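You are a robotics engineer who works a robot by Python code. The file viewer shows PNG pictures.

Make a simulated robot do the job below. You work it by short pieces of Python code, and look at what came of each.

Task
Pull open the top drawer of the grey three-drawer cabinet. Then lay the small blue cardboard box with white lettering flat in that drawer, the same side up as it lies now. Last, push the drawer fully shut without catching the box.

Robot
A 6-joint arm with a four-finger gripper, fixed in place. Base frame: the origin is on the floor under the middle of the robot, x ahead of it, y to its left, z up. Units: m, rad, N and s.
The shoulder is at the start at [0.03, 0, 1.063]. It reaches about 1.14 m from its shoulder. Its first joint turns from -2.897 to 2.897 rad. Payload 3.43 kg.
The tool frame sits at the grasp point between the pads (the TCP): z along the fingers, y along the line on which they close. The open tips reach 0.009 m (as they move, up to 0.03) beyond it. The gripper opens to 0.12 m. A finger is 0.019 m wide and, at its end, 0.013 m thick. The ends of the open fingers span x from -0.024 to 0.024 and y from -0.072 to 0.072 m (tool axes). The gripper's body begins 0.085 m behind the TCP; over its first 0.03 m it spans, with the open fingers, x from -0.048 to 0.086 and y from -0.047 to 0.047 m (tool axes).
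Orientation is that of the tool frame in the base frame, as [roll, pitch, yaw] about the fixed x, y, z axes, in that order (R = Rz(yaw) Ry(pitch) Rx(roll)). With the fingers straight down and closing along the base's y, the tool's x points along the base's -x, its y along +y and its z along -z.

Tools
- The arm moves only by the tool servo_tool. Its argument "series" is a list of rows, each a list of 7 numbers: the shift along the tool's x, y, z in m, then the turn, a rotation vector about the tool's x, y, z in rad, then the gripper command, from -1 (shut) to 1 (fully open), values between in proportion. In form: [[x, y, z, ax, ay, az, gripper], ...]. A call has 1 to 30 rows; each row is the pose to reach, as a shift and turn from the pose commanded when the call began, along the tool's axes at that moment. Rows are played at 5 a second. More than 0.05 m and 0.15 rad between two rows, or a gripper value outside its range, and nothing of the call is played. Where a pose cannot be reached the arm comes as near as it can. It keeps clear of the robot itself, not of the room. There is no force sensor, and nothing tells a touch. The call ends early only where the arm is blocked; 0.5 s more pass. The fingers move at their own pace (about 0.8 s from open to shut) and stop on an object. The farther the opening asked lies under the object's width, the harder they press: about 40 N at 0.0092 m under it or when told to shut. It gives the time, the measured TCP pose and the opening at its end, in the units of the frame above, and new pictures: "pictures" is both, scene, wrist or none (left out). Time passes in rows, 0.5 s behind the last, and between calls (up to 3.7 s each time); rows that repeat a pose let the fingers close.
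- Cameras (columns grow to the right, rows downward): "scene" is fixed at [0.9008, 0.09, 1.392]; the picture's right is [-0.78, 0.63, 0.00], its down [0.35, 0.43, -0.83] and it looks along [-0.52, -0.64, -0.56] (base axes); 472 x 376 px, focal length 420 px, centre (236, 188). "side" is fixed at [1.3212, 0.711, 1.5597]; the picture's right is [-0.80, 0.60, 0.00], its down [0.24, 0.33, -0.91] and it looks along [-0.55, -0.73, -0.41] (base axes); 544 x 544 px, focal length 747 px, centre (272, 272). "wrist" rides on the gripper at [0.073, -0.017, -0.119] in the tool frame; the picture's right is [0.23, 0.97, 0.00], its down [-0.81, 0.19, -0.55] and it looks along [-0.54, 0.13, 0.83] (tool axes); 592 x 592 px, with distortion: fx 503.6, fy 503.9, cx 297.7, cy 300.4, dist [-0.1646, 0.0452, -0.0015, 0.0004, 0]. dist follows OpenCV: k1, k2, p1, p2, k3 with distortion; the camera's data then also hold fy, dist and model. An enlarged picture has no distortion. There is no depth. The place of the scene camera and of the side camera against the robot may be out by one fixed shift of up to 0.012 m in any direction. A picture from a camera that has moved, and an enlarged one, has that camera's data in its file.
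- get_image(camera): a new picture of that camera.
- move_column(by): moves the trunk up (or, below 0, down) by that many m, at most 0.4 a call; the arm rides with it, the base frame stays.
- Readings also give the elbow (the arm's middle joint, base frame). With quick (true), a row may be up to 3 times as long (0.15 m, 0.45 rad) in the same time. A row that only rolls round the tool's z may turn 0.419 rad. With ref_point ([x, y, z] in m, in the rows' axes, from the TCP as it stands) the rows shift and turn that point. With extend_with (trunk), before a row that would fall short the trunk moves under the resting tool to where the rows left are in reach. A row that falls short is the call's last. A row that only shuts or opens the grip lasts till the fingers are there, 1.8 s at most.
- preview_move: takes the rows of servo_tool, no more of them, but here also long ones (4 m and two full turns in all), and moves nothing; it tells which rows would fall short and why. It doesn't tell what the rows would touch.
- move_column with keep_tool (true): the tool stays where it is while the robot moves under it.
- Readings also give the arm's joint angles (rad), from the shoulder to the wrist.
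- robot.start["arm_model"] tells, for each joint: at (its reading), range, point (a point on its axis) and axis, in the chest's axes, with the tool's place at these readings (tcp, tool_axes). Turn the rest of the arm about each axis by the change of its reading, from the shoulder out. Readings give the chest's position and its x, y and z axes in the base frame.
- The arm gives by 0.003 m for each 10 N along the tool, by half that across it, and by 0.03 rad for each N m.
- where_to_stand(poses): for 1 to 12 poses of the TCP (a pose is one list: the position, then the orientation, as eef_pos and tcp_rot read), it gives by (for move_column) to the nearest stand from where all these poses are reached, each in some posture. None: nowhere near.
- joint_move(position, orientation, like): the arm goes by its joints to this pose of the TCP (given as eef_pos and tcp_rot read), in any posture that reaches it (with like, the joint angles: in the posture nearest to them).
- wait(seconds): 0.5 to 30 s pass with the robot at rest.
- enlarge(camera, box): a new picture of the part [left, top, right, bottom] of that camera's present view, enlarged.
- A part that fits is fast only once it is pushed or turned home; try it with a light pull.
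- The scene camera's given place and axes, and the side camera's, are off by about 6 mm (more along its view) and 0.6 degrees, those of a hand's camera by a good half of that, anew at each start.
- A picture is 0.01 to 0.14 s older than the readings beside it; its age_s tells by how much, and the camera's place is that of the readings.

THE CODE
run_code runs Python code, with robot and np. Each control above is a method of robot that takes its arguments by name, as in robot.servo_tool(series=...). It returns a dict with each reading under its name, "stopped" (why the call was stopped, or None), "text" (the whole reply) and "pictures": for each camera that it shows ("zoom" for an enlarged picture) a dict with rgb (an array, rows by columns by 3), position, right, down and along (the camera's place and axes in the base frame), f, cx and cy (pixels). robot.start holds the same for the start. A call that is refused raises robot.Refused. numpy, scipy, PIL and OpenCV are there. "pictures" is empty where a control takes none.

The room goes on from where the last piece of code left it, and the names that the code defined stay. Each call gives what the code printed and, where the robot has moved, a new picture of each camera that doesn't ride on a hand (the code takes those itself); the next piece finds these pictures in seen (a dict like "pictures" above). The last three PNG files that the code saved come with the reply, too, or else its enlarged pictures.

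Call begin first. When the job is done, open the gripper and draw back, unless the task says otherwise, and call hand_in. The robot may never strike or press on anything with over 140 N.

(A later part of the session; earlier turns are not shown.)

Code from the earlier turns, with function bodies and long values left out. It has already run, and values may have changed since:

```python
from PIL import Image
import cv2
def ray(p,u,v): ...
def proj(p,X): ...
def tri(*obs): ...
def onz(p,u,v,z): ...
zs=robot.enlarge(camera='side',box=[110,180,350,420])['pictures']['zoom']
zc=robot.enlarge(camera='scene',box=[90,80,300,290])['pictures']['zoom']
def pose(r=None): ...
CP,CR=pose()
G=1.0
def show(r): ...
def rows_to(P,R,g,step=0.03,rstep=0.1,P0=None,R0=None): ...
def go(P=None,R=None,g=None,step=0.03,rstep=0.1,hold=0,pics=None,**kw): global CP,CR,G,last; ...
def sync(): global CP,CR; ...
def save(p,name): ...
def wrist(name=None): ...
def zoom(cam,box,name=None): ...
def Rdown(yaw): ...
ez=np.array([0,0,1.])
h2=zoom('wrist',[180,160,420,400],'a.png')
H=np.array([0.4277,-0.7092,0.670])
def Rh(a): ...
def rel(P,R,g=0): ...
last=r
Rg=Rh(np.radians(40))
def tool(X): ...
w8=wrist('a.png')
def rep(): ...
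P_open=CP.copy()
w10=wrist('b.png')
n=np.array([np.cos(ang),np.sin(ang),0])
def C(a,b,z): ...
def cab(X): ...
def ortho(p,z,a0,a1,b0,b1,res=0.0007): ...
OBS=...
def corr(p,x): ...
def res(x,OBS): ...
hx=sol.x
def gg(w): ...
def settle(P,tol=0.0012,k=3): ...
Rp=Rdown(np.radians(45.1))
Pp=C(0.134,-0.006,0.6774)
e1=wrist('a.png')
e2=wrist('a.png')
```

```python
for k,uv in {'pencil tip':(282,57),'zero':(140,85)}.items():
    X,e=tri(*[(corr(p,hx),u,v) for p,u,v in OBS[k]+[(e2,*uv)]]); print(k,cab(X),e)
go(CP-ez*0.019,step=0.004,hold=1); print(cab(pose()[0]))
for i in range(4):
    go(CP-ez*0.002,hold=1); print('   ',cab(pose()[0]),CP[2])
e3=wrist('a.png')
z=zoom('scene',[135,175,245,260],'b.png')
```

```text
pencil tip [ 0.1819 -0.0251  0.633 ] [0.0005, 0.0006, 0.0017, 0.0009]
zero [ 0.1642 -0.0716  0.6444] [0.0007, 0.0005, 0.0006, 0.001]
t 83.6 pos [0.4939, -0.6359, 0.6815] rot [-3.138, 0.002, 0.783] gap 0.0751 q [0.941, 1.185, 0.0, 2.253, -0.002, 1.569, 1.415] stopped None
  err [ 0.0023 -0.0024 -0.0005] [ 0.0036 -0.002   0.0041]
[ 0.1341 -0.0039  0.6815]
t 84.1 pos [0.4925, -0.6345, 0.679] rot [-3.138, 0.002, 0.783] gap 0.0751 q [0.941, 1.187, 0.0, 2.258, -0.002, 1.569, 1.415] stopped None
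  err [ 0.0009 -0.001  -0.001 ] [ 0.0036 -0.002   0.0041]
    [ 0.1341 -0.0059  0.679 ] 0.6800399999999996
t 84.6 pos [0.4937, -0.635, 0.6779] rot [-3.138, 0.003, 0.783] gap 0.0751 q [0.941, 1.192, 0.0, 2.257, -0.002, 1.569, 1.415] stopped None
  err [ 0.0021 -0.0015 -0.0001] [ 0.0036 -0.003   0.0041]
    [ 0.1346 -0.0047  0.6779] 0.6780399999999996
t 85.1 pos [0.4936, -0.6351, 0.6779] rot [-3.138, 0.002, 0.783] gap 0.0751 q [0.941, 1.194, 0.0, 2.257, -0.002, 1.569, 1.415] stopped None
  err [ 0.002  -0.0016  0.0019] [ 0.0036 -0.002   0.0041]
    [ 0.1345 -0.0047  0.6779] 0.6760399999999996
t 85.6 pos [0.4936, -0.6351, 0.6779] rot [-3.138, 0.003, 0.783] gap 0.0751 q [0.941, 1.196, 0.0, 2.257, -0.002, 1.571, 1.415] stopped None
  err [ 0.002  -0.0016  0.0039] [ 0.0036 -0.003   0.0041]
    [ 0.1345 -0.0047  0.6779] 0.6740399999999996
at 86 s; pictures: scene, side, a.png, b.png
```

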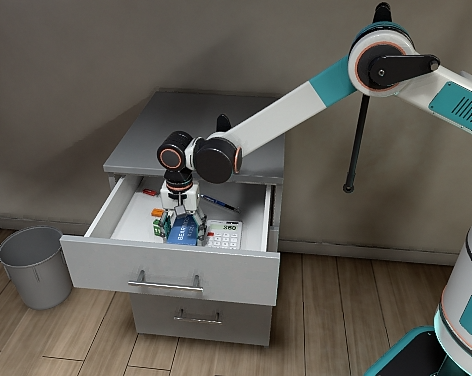

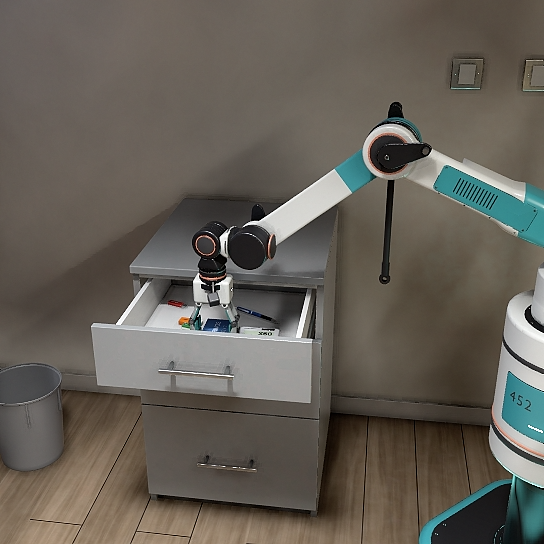

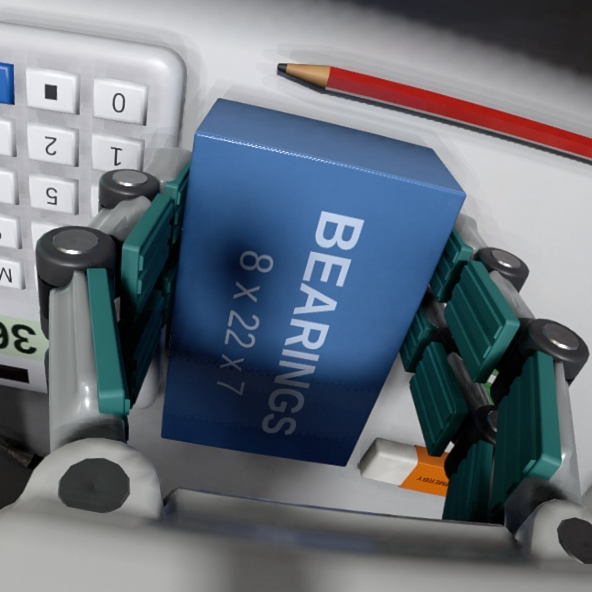

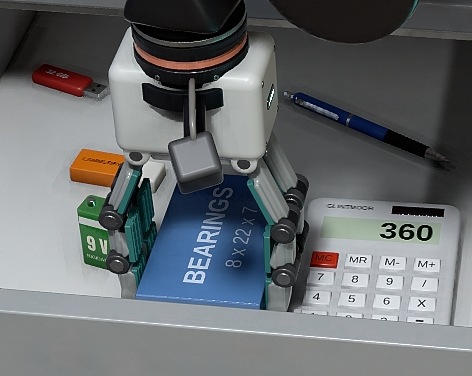

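```python
go(CP+ez*0.004,hold=1)
go(g=gg(0.083),hold=4)
e4=wrist('a.png')
go(CP+ez*0.04,step=0.005)
go(CP+ez*0.10,step=0.02)
go(CP+ez*0.06+n*0.04,g=1,hold=2)
e5=wrist('b.png')
z=zoom('scene',[110,160,280,270],'c.png')
```

```text
t 86.1 pos [0.4937, -0.6354, 0.678] rot [-3.138, 0.003, 0.783] gap 0.0751 q [0.941, 1.192, 0.0, 2.257, -0.003, 1.569, 1.415] stopped None
  err [ 0.0021 -0.0019 -0.    ] [ 0.0036 -0.003   0.0041]
t 87.5 pos [0.4936, -0.6354, 0.6781] rot [-3.138, 0.002, 0.783] gap 0.0829 q [0.941, 1.192, 0.0, 2.255, -0.002, 1.571, 1.415] stopped None
  err [ 0.002  -0.0019  0.0001] [ 0.0036 -0.002   0.0041]
t 89.8 pos [0.4918, -0.6356, 0.7183] rot [-3.138, 0.002, 0.783] gap 0.0829 q [0.941, 1.124, 0.0, 2.211, -0.002, 1.571, 1.415] stopped None
  err [ 0.0002 -0.0021  0.0003] [ 0.0036 -0.002   0.0041]
t 91.3 pos [0.4952, -0.6366, 0.8166] rot [-3.138, 0.002, 0.783] gap 0.0829 q [0.941, 0.984, 0.0, 2.061, -0.002, 1.571, 1.415] stopped None
  err [ 0.0036 -0.0031 -0.0014] [ 0.0036 -0.002   0.0041]
t 92.5 pos [0.5209, -0.6078, 0.878] rot [3.138, 0.002, 0.786] gap 0.1197 q [0.894, 0.894, 0.0, 1.972, -0.002, 1.564, 1.463] stopped None
  err [ 0.001  -0.0026 -0.    ] [-0.0036 -0.002   0.0011]
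at 92 s; pictures: scene, side, a.png, b.png, c.png
```

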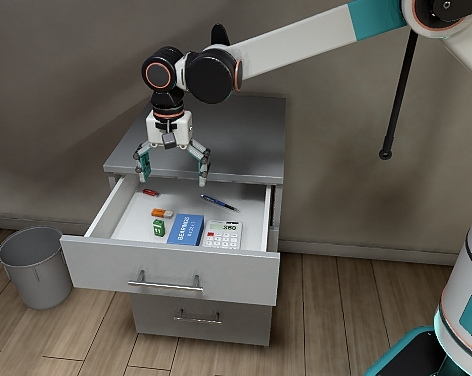

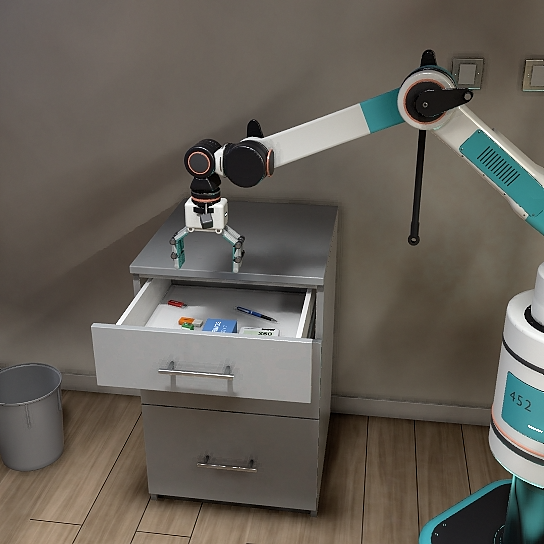

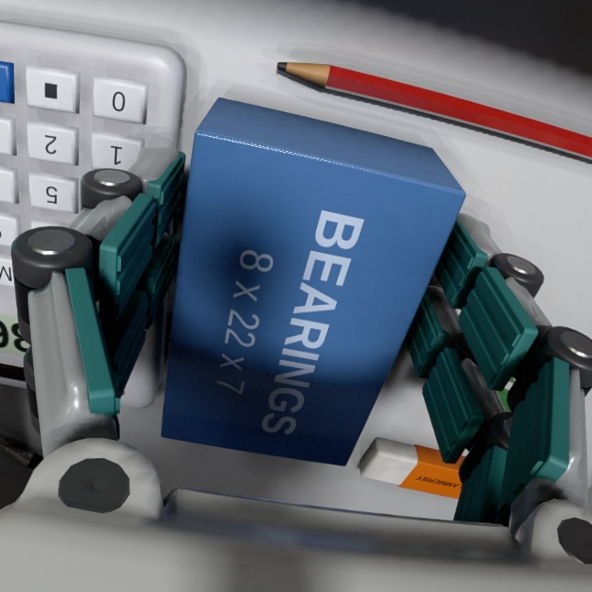

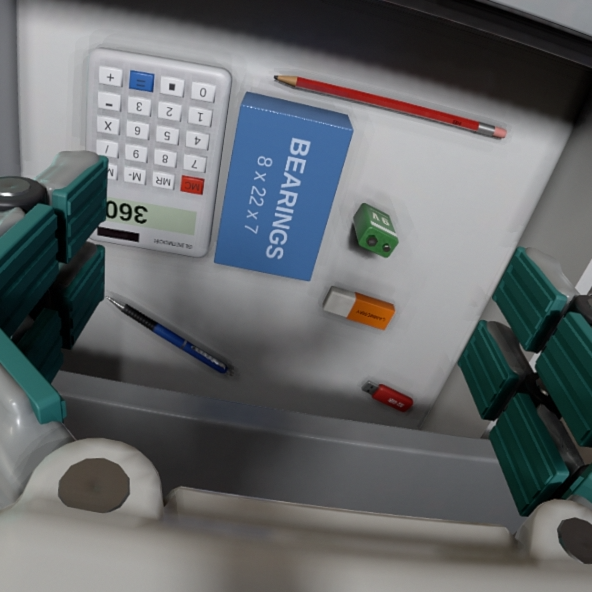

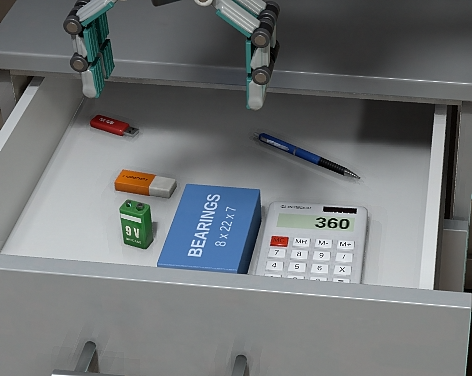

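```python
go(C(0.22,0,0.93),Rdown(np.radians(135)),g=-0.5,rstep=0.12)
Ppre=P_open-Rg[:,2]*0.05
go(Ppre+ez*0.20,Rg,rstep=0.1)
go(Ppre+ez*0.04,Rg,step=0.025)
go(Ppre,Rg,step=0.01,hold=2)
w11=wrist('a.png')
Image.fromarray(np.hstack([w10['rgb'],w11['rgb']])).save('a.png')
```

```text
t 95.7 pos [0.5593, -0.5793, 0.9301] rot [-3.139, 0.0, 2.356] gap 0.0304 q [0.831, 0.852, 0.0, 1.866, -0.002, 1.567, -0.045] stopped None
  err [ 0.002  -0.0014  0.0001] [0.0026 0.     0.0002]
t 98.0 pos [0.6611, -0.4765, 0.9149] rot [-2.265, -0.001, 2.364] gap 0.0304 q [0.424, 1.093, 0.0, 1.918, -0.843, 1.84, 0.234] stopped None
  err [ 0.0015 -0.0012 -0.0005] [ 0.0039  0.0013 -0.0002]
t 99.8 pos [0.6596, -0.4737, 0.7543] rot [-2.265, -0.003, 2.364] gap 0.0304 q [0.422, 1.321, 0.0, 2.122, -0.841, 1.841, 0.234] stopped None
  err [-0.      0.0016 -0.0011] [ 0.0039  0.0026 -0.0017]
t 101.3 pos [0.6615, -0.4767, 0.7146] rot [-2.268, -0.006, 2.361] gap 0.0304 q [0.424, 1.405, 0.0, 2.142, -0.841, 1.84, 0.234] stopped None
  err [ 0.0019 -0.0014 -0.0008] [ 0.0009  0.0069 -0.0021]
at 101 s; pictures: scene, side, a.png
```

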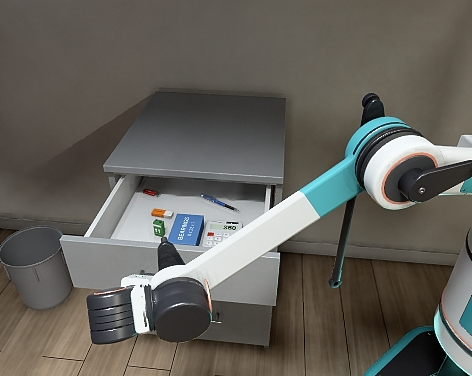

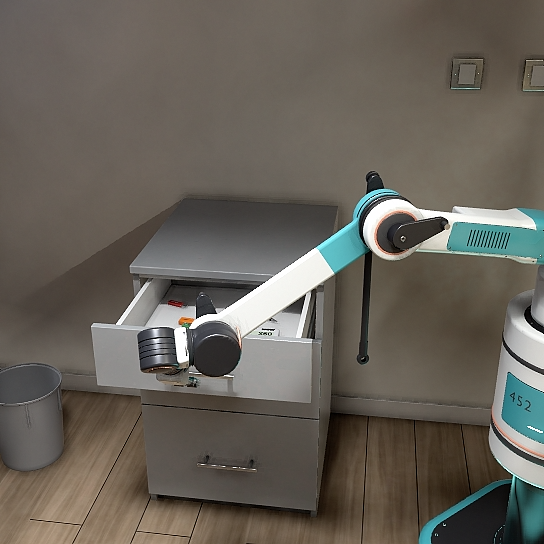

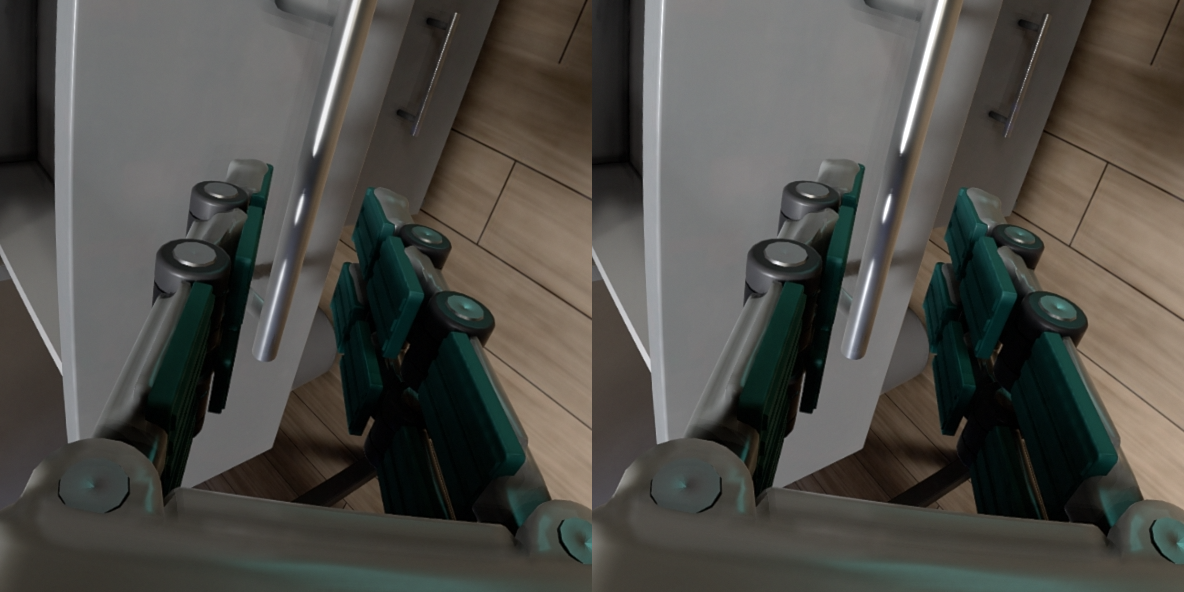

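```python
go(P_open+ez*0.001,Rg,step=0.008,hold=2)
w12=wrist('a.png')
go(g=-0.8,hold=1)
go(g=-1,hold=3); rep()
def smooth(dist,N):
    global CP,last
    d=CR.T@(-n*dist)
    rows=[list(map(float,[*(d*(0.5-0.5*np.cos(np.pi*i/N))),0,0,0,G])) for i in range(1,N+1)]
    r=robot.servo_tool(series=rows); last=r; CP=CP-n*dist
    if r['stopped']: print(r['text']); sync()
    show(r); return r
smooth(0.10,24); rep()
w13=wrist('b.png')
z=zoom('scene',[110,160,280,270],'c.png')
```

```text
t 103.2 pos [0.6338, -0.5053, 0.685] rot [-2.268, -0.006, 2.361] gap 0.0304 q [0.469, 1.431, 0.0, 2.206, -0.848, 1.806, 0.202] stopped None
  err [ 0.001  -0.0027  0.0008] [ 0.0009  0.0069 -0.0021]
t 104.2 pos [0.6338, -0.5055, 0.6849] rot [-2.266, 0.004, 2.361] gap 0.0126 q [0.469, 1.428, 0.0, 2.21, -0.848, 1.801, 0.209] stopped None
  err [ 0.001  -0.0029  0.0007] [0.0029 0.0004 0.0056]
t 105.4 pos [0.6339, -0.5054, 0.6846] rot [-2.27, 0.004, 2.361] gap 0.0113 q [0.469, 1.428, 0.0, 2.21, -0.848, 1.801, 0.209] stopped None
  err [ 0.0011 -0.0028  0.0004] [-0.0011  0.0004  0.0056]
   open 0.2792 side -0.0001 dz 0.0017 err n,t -0.0012 0.0027 dir 45.12
t 110.3 pos [0.5668, -0.5748, 0.6837] rot [-2.269, 0.008, 2.366] gap 0.0113 q [0.585, 1.365, 0.0, 2.297, -0.864, 1.71, 0.131] stopped None
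   open 0.1826 side 0.0014 dz 0.0008 err n,t 0.0023 0.0042 dir 44.67
at 110 s; pictures: scene, side, a.png, b.png, c.png
```

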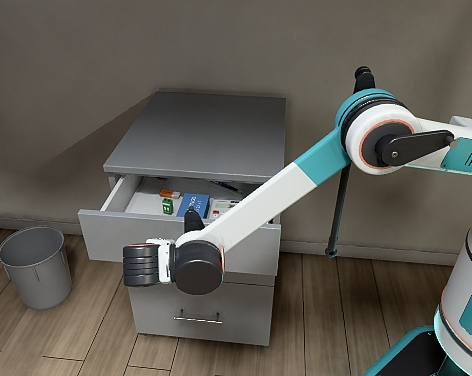

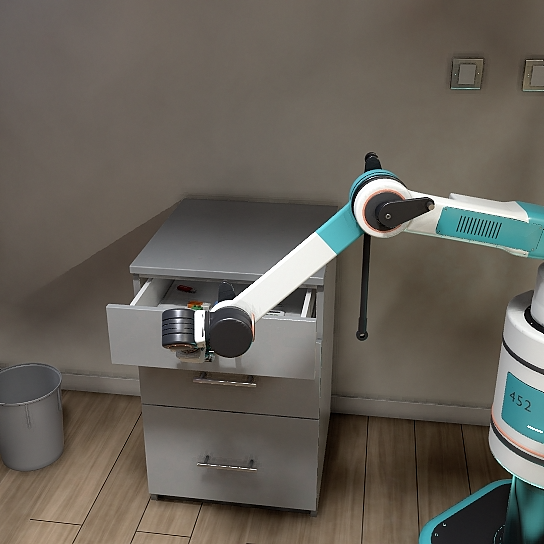

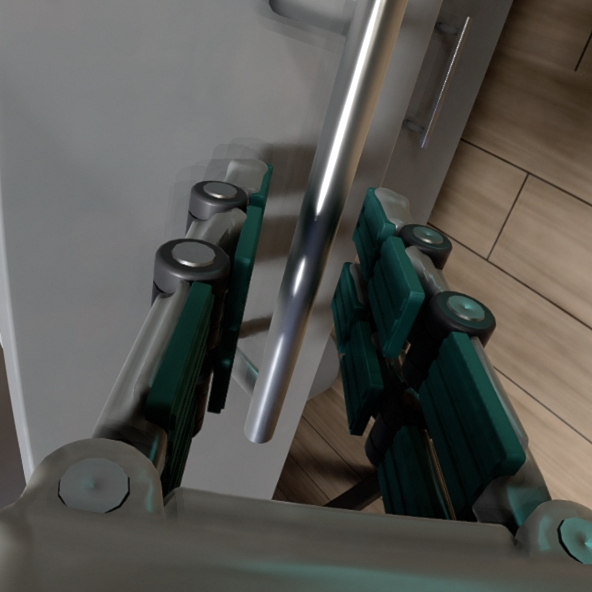

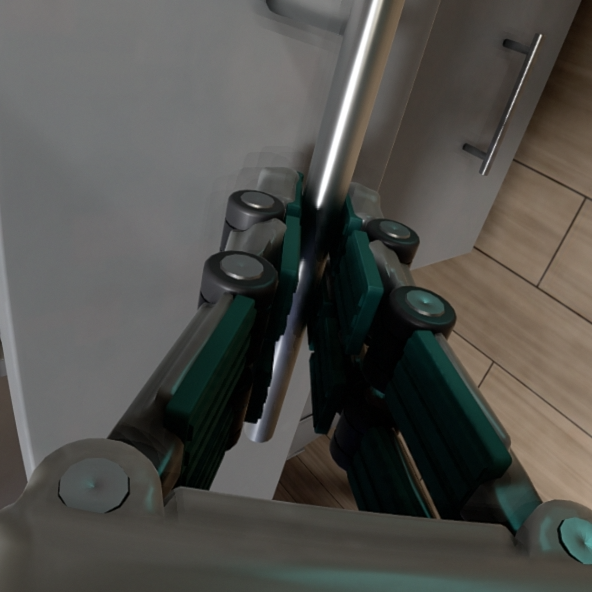

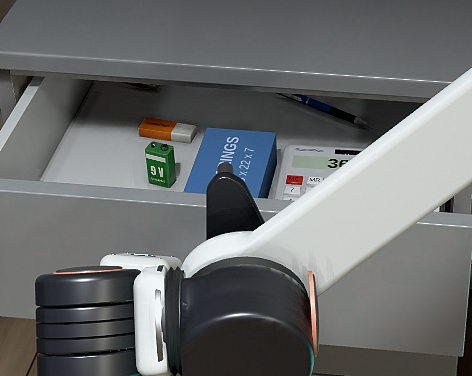

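```python
smooth(0.085,22); rep()
z=zoom('scene',[110,150,280,260],'a.png')
smooth(0.085,22); rep()
for i in range(6):
    go(CP-n*0.003,step=0.001,hold=1)
    e=rep()
    if e>0.0055: break
w14=wrist()
Image.fromarray(np.hstack([w8['rgb'],w14['rgb']])).save('b.png')
```

```text
t 115.0 pos [0.5047, -0.6339, 0.6846] rot [-2.269, 0.008, 2.365] gap 0.0113 q [0.691, 1.337, 0.0, 2.337, -0.869, 1.627, 0.063] stopped None
   open 0.0969 side -0.0009 dz 0.0017 err n,t 0.0016 0.0019 dir 45.63
t 119.7 pos [0.4428, -0.6964, 0.6827] rot [-2.27, 0.007, 2.365] gap 0.0116 q [0.803, 1.33, 0.0, 2.346, -0.871, 1.543, -0.01] stopped None
   open 0.009 side -0.0006 dz -0.0002 err n,t -0.0014 0.0022 dir 49.05
t 120.5 pos [0.4423, -0.6979, 0.684] rot [-2.27, 0.007, 2.365] gap 0.0116 q [0.806, 1.33, 0.0, 2.346, -0.873, 1.541, -0.012] stopped None
  err [ 0.0022 -0.0019 -0.0002] [-0.0011 -0.0046  0.0053]
   open 0.0076 side 0.0001 dz 0.0011 err n,t 0.0002 0.0029 dir 44.46
t 121.5 pos [0.4397, -0.7002, 0.6832] rot [-2.27, 0.007, 2.365] gap 0.0116 q [0.812, 1.332, 0.0, 2.346, -0.873, 1.536, -0.016] stopped None
  err [ 0.0017 -0.0021 -0.001 ] [-0.0011 -0.0046  0.0053]
   open 0.0041 side -0.0001 dz 0.0003 err n,t -0.0003 0.0027 dir 46.97
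t 122.3 pos [0.4377, -0.7025, 0.684] rot [-2.27, 0.007, 2.365] gap 0.0109 q [0.813, 1.332, 0.0, 2.346, -0.873, 1.534, -0.017] stopped None
  err [ 0.0018 -0.0022 -0.0002] [-0.0011 -0.0046  0.0053]
   open 0.0011 side 0.0001 dz 0.0011 err n,t -0.0003 0.0029 dir 41.19
t 123.2 pos [0.4373, -0.7038, 0.6836] rot [-2.27, 0.006, 2.365] gap 0.0109 q [0.815, 1.332, 0.0, 2.344, -0.873, 1.534, -0.017] stopped None
  err [ 0.0036 -0.0014 -0.0006] [-0.0011 -0.0039  0.0045]
   open -0.0001 side 0.0007 dz 0.0007 err n,t 0.0015 0.0035 dir -56.31
t 124.1 pos [0.4368, -0.7043, 0.6836] rot [-2.27, 0.006, 2.365] gap 0.0116 q [0.817, 1.333, 0.0, 2.344, -0.871, 1.534, -0.019] stopped None
  err [ 0.0052  0.0002 -0.0006] [-0.0011 -0.0039  0.0045]
   open -0.0008 side 0.0007 dz 0.0007 err n,t 0.0038 0.0035 dir -95.19
t 125.0 pos [0.4368, -0.7043, 0.6836] rot [-2.272, 0.006, 2.365] gap 0.0116 q [0.819, 1.332, 0.0, 2.342, -0.867, 1.532, -0.021] stopped None
  err [ 0.0073  0.0023 -0.0006] [-0.0031 -0.0039  0.0045]
   open -0.0008 side 0.0007 dz 0.0007 err n,t 0.0068 0.0035 dir -95.19
at 125 s; pictures: scene, side, a.png, b.png
```

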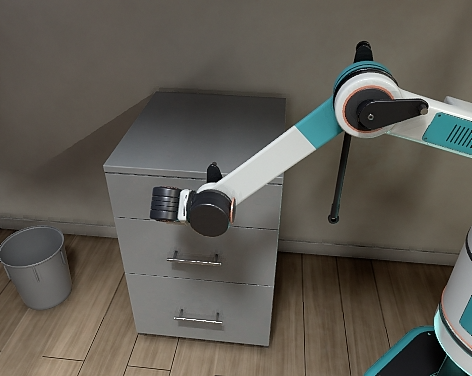

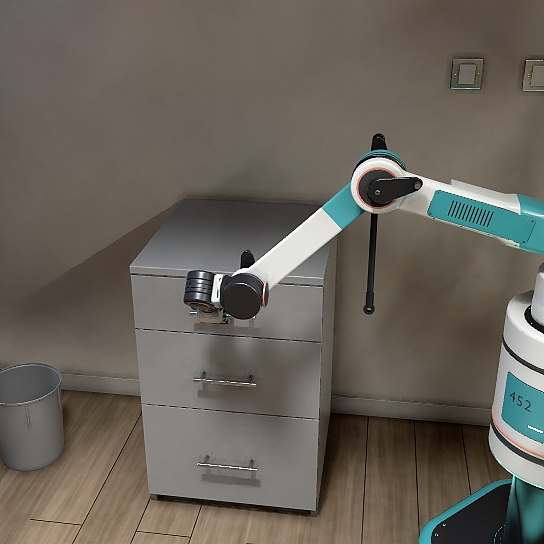

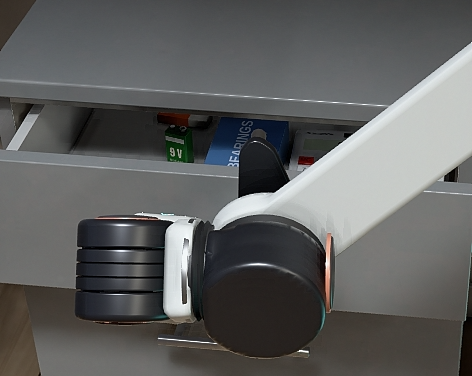

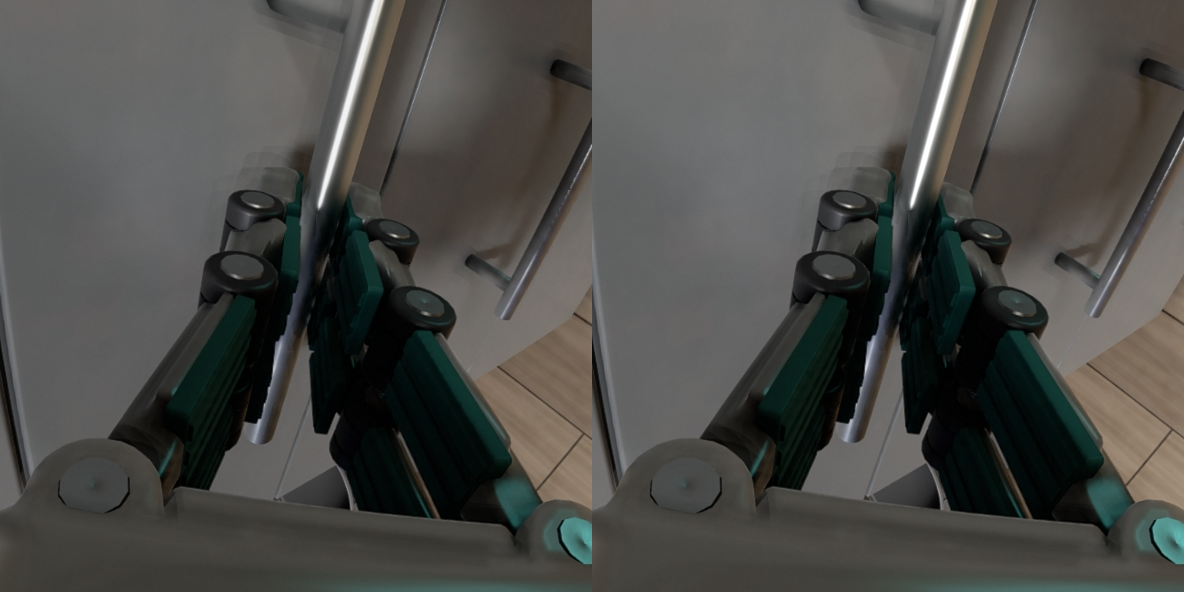

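```python
go(CP+n*0.004,step=0.002,hold=1); rep()
go(g=-0.5,hold=3)
go(CP-Rg[:,2]*0.05,step=0.008)
go(CP-Rg[:,2]*0.05,step=0.02)
go(H+n*0.16+ez*0.25,Rg,g=1)
go([0.50,-0.60,0.95],Rdown(np.radians(135)),rstep=0.12)
go([0.50,-0.60,0.95],Rdown(np.radians(43)),rstep=0.12,hold=2)
hf=zoom('wrist',[180,160,420,400])
Image.fromarray(np.hstack([h2['rgb'],hf['rgb']])).save('a.png')
go([0.42,-0.42,1.02],Rdown(np.radians(90)),rstep=0.12,hold=1)
zf=zoom('side',[110,180,350,420]); zg=zoom('scene',[90,80,300,290])
Image.fromarray(np.hstack([zs['rgb'],zf['rgb']])).save('b.png')
for A,B,box in [(zs,zf,(165,275,350,325)),(zc,zg,(160,205,300,248))]:
    a,b=[cv2.cvtColor(p['rgb'],cv2.COLOR_RGB2GRAY)[box[1]:box[3],box[0]:box[2]].astype(np.float32) for p in (A,B)]
    print('handle shift px',cv2.phaseCorrelate(a,b))
Image.fromarray(np.hstack([zc['rgb'],zg['rgb']])).save('c.png')
```

```text
t 125.9 pos [0.4368, -0.7043, 0.6836] rot [-2.271, 0.005, 2.364] gap 0.0116 q [0.817, 1.332, 0.0, 2.344, -0.869, 1.534, -0.019] stopped None
  err [ 0.0045 -0.0005 -0.0006] [-0.0021 -0.0025  0.0044]
   open -0.0008 side 0.0007 dz 0.0007 err n,t 0.0028 0.0035 dir -95.19
t 127.1 pos [0.4354, -0.7052, 0.6848] rot [-2.271, 0.003, 2.364] gap 0.03 q [0.82, 1.333, 0.0, 2.342, -0.869, 1.532, -0.023] stopped None
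  err [ 0.0031 -0.0014  0.0006] [-0.0021 -0.0012  0.0029]
t 128.9 pos [0.4604, -0.6784, 0.7185] rot [-2.271, 0.003, 2.364] gap 0.03 q [0.771, 1.267, 0.0, 2.316, -0.869, 1.569, 0.009] stopped None
  err [ 0.0012 -0.0019  0.0021] [-0.0021 -0.0012  0.0029]
t 129.9 pos [0.4879, -0.6497, 0.7506] rot [-2.273, 0.005, 2.364] gap 0.03 q [0.723, 1.204, 0.0, 2.283, -0.869, 1.607, 0.042] stopped None
  err [ 0.0019 -0.0005  0.0021] [-0.0041 -0.0025  0.0044]
t 131.9 pos [0.5405, -0.5974, 0.9207] rot [-2.266, -0.001, 2.365] gap 0.1199 q [0.628, 0.972, 0.0, 2.025, -0.869, 1.682, 0.098] stopped None
  err [-0.0001 -0.0015  0.0007] [ 0.0029  0.0006 -0.0008]
t 134.5 pos [0.501, -0.6019, 0.9495] rot [3.141, 0.004, 2.353] gap 0.1199 q [0.908, 0.778, 0.0, 1.871, 0.0, 1.564, -0.12] stopped None
  err [ 0.001  -0.0019 -0.0005] [-0.0006 -0.004   0.0032]
t 137.8 pos [0.5009, -0.6011, 0.9487] rot [-3.137, 0.002, 0.749] gap 0.1199 q [0.906, 0.782, 0.0, 1.873, -0.003, 1.571, 1.487] stopped None
  err [ 0.0009 -0.0011 -0.0013] [ 0.0046 -0.002   0.0015]
t 139.9 pos [0.4243, -0.4236, 1.0165] rot [-3.138, 0.001, 1.569] gap 0.1199 q [0.82, 0.298, 0.0, 1.97, -0.002, 1.573, 0.75] stopped None
  err [ 0.0043 -0.0036 -0.0035] [ 0.0036 -0.001   0.0018]
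handle shift px ((-0.0003802551200067228, 0.019201851001074743), 0.982193467716376)
handle shift px ((0.027588611115291428, 0.48856832734132993), 0.9969387460637975)
at 140 s; pictures: scene, side, a.png, b.png, c.png
```

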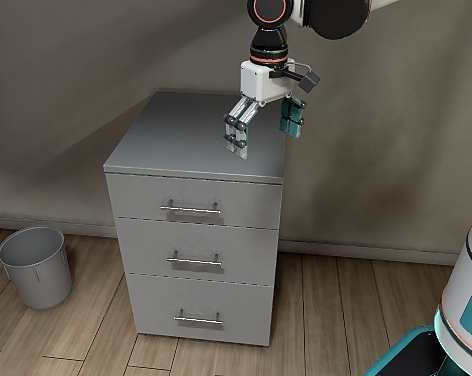

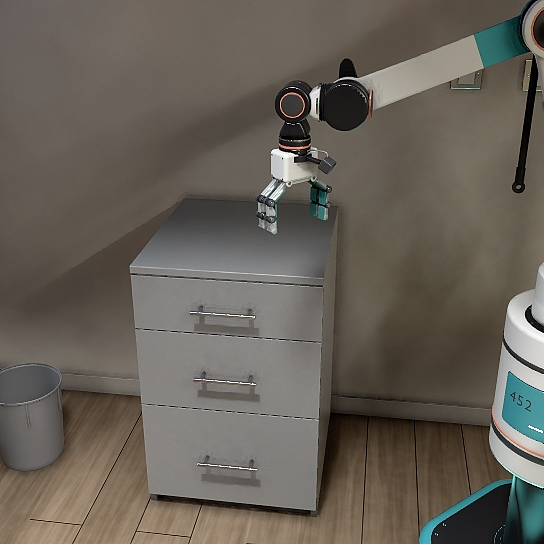

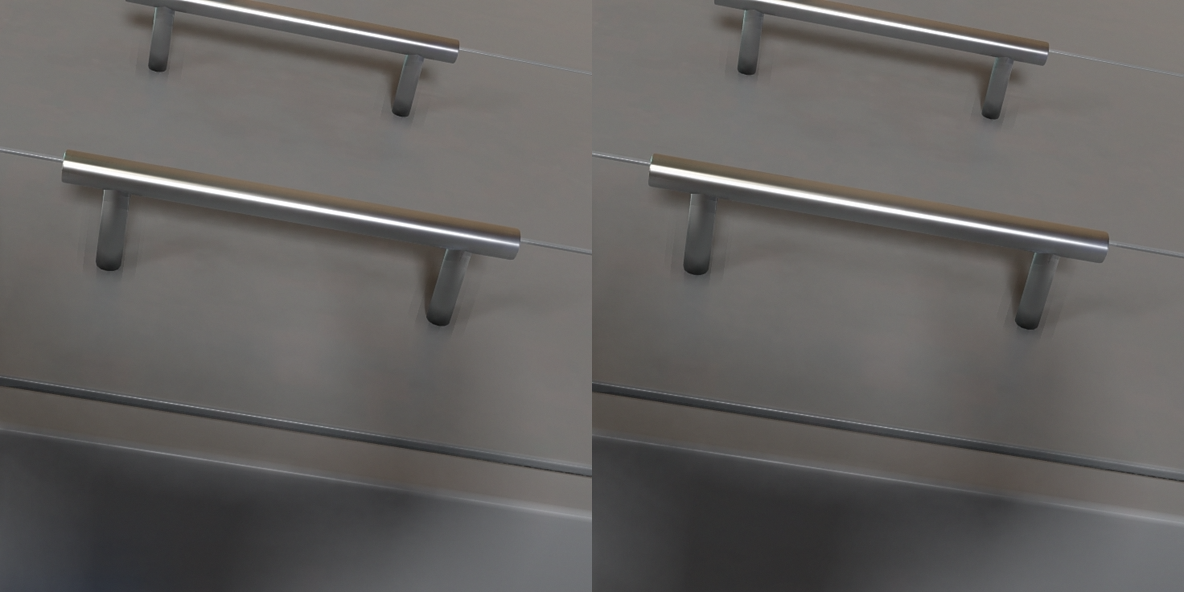

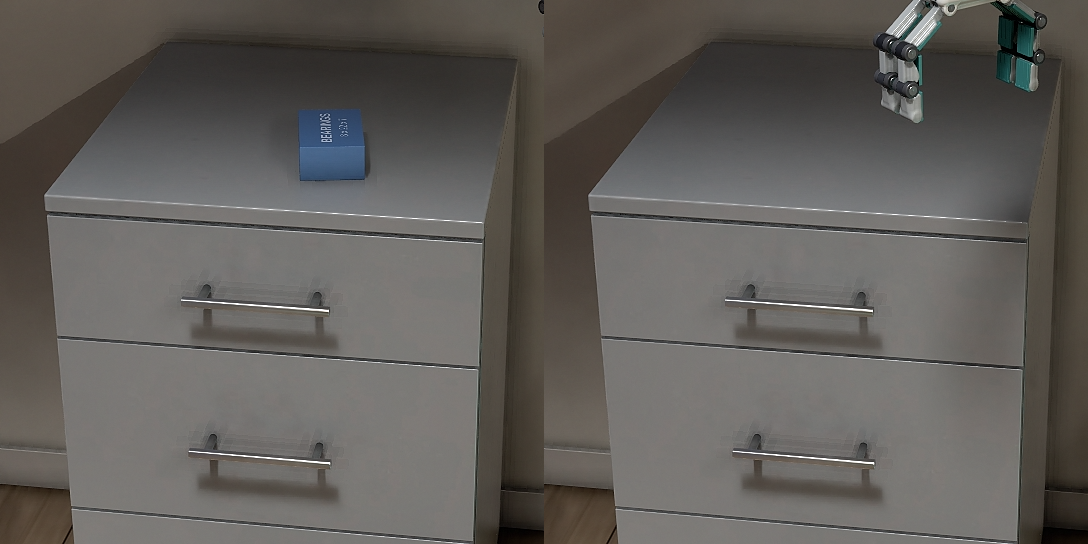

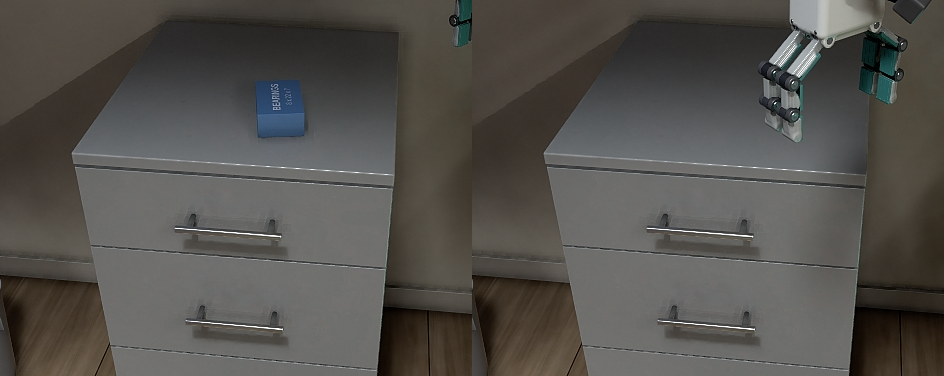

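Request:
hand_in()

```text
Handed in.
```

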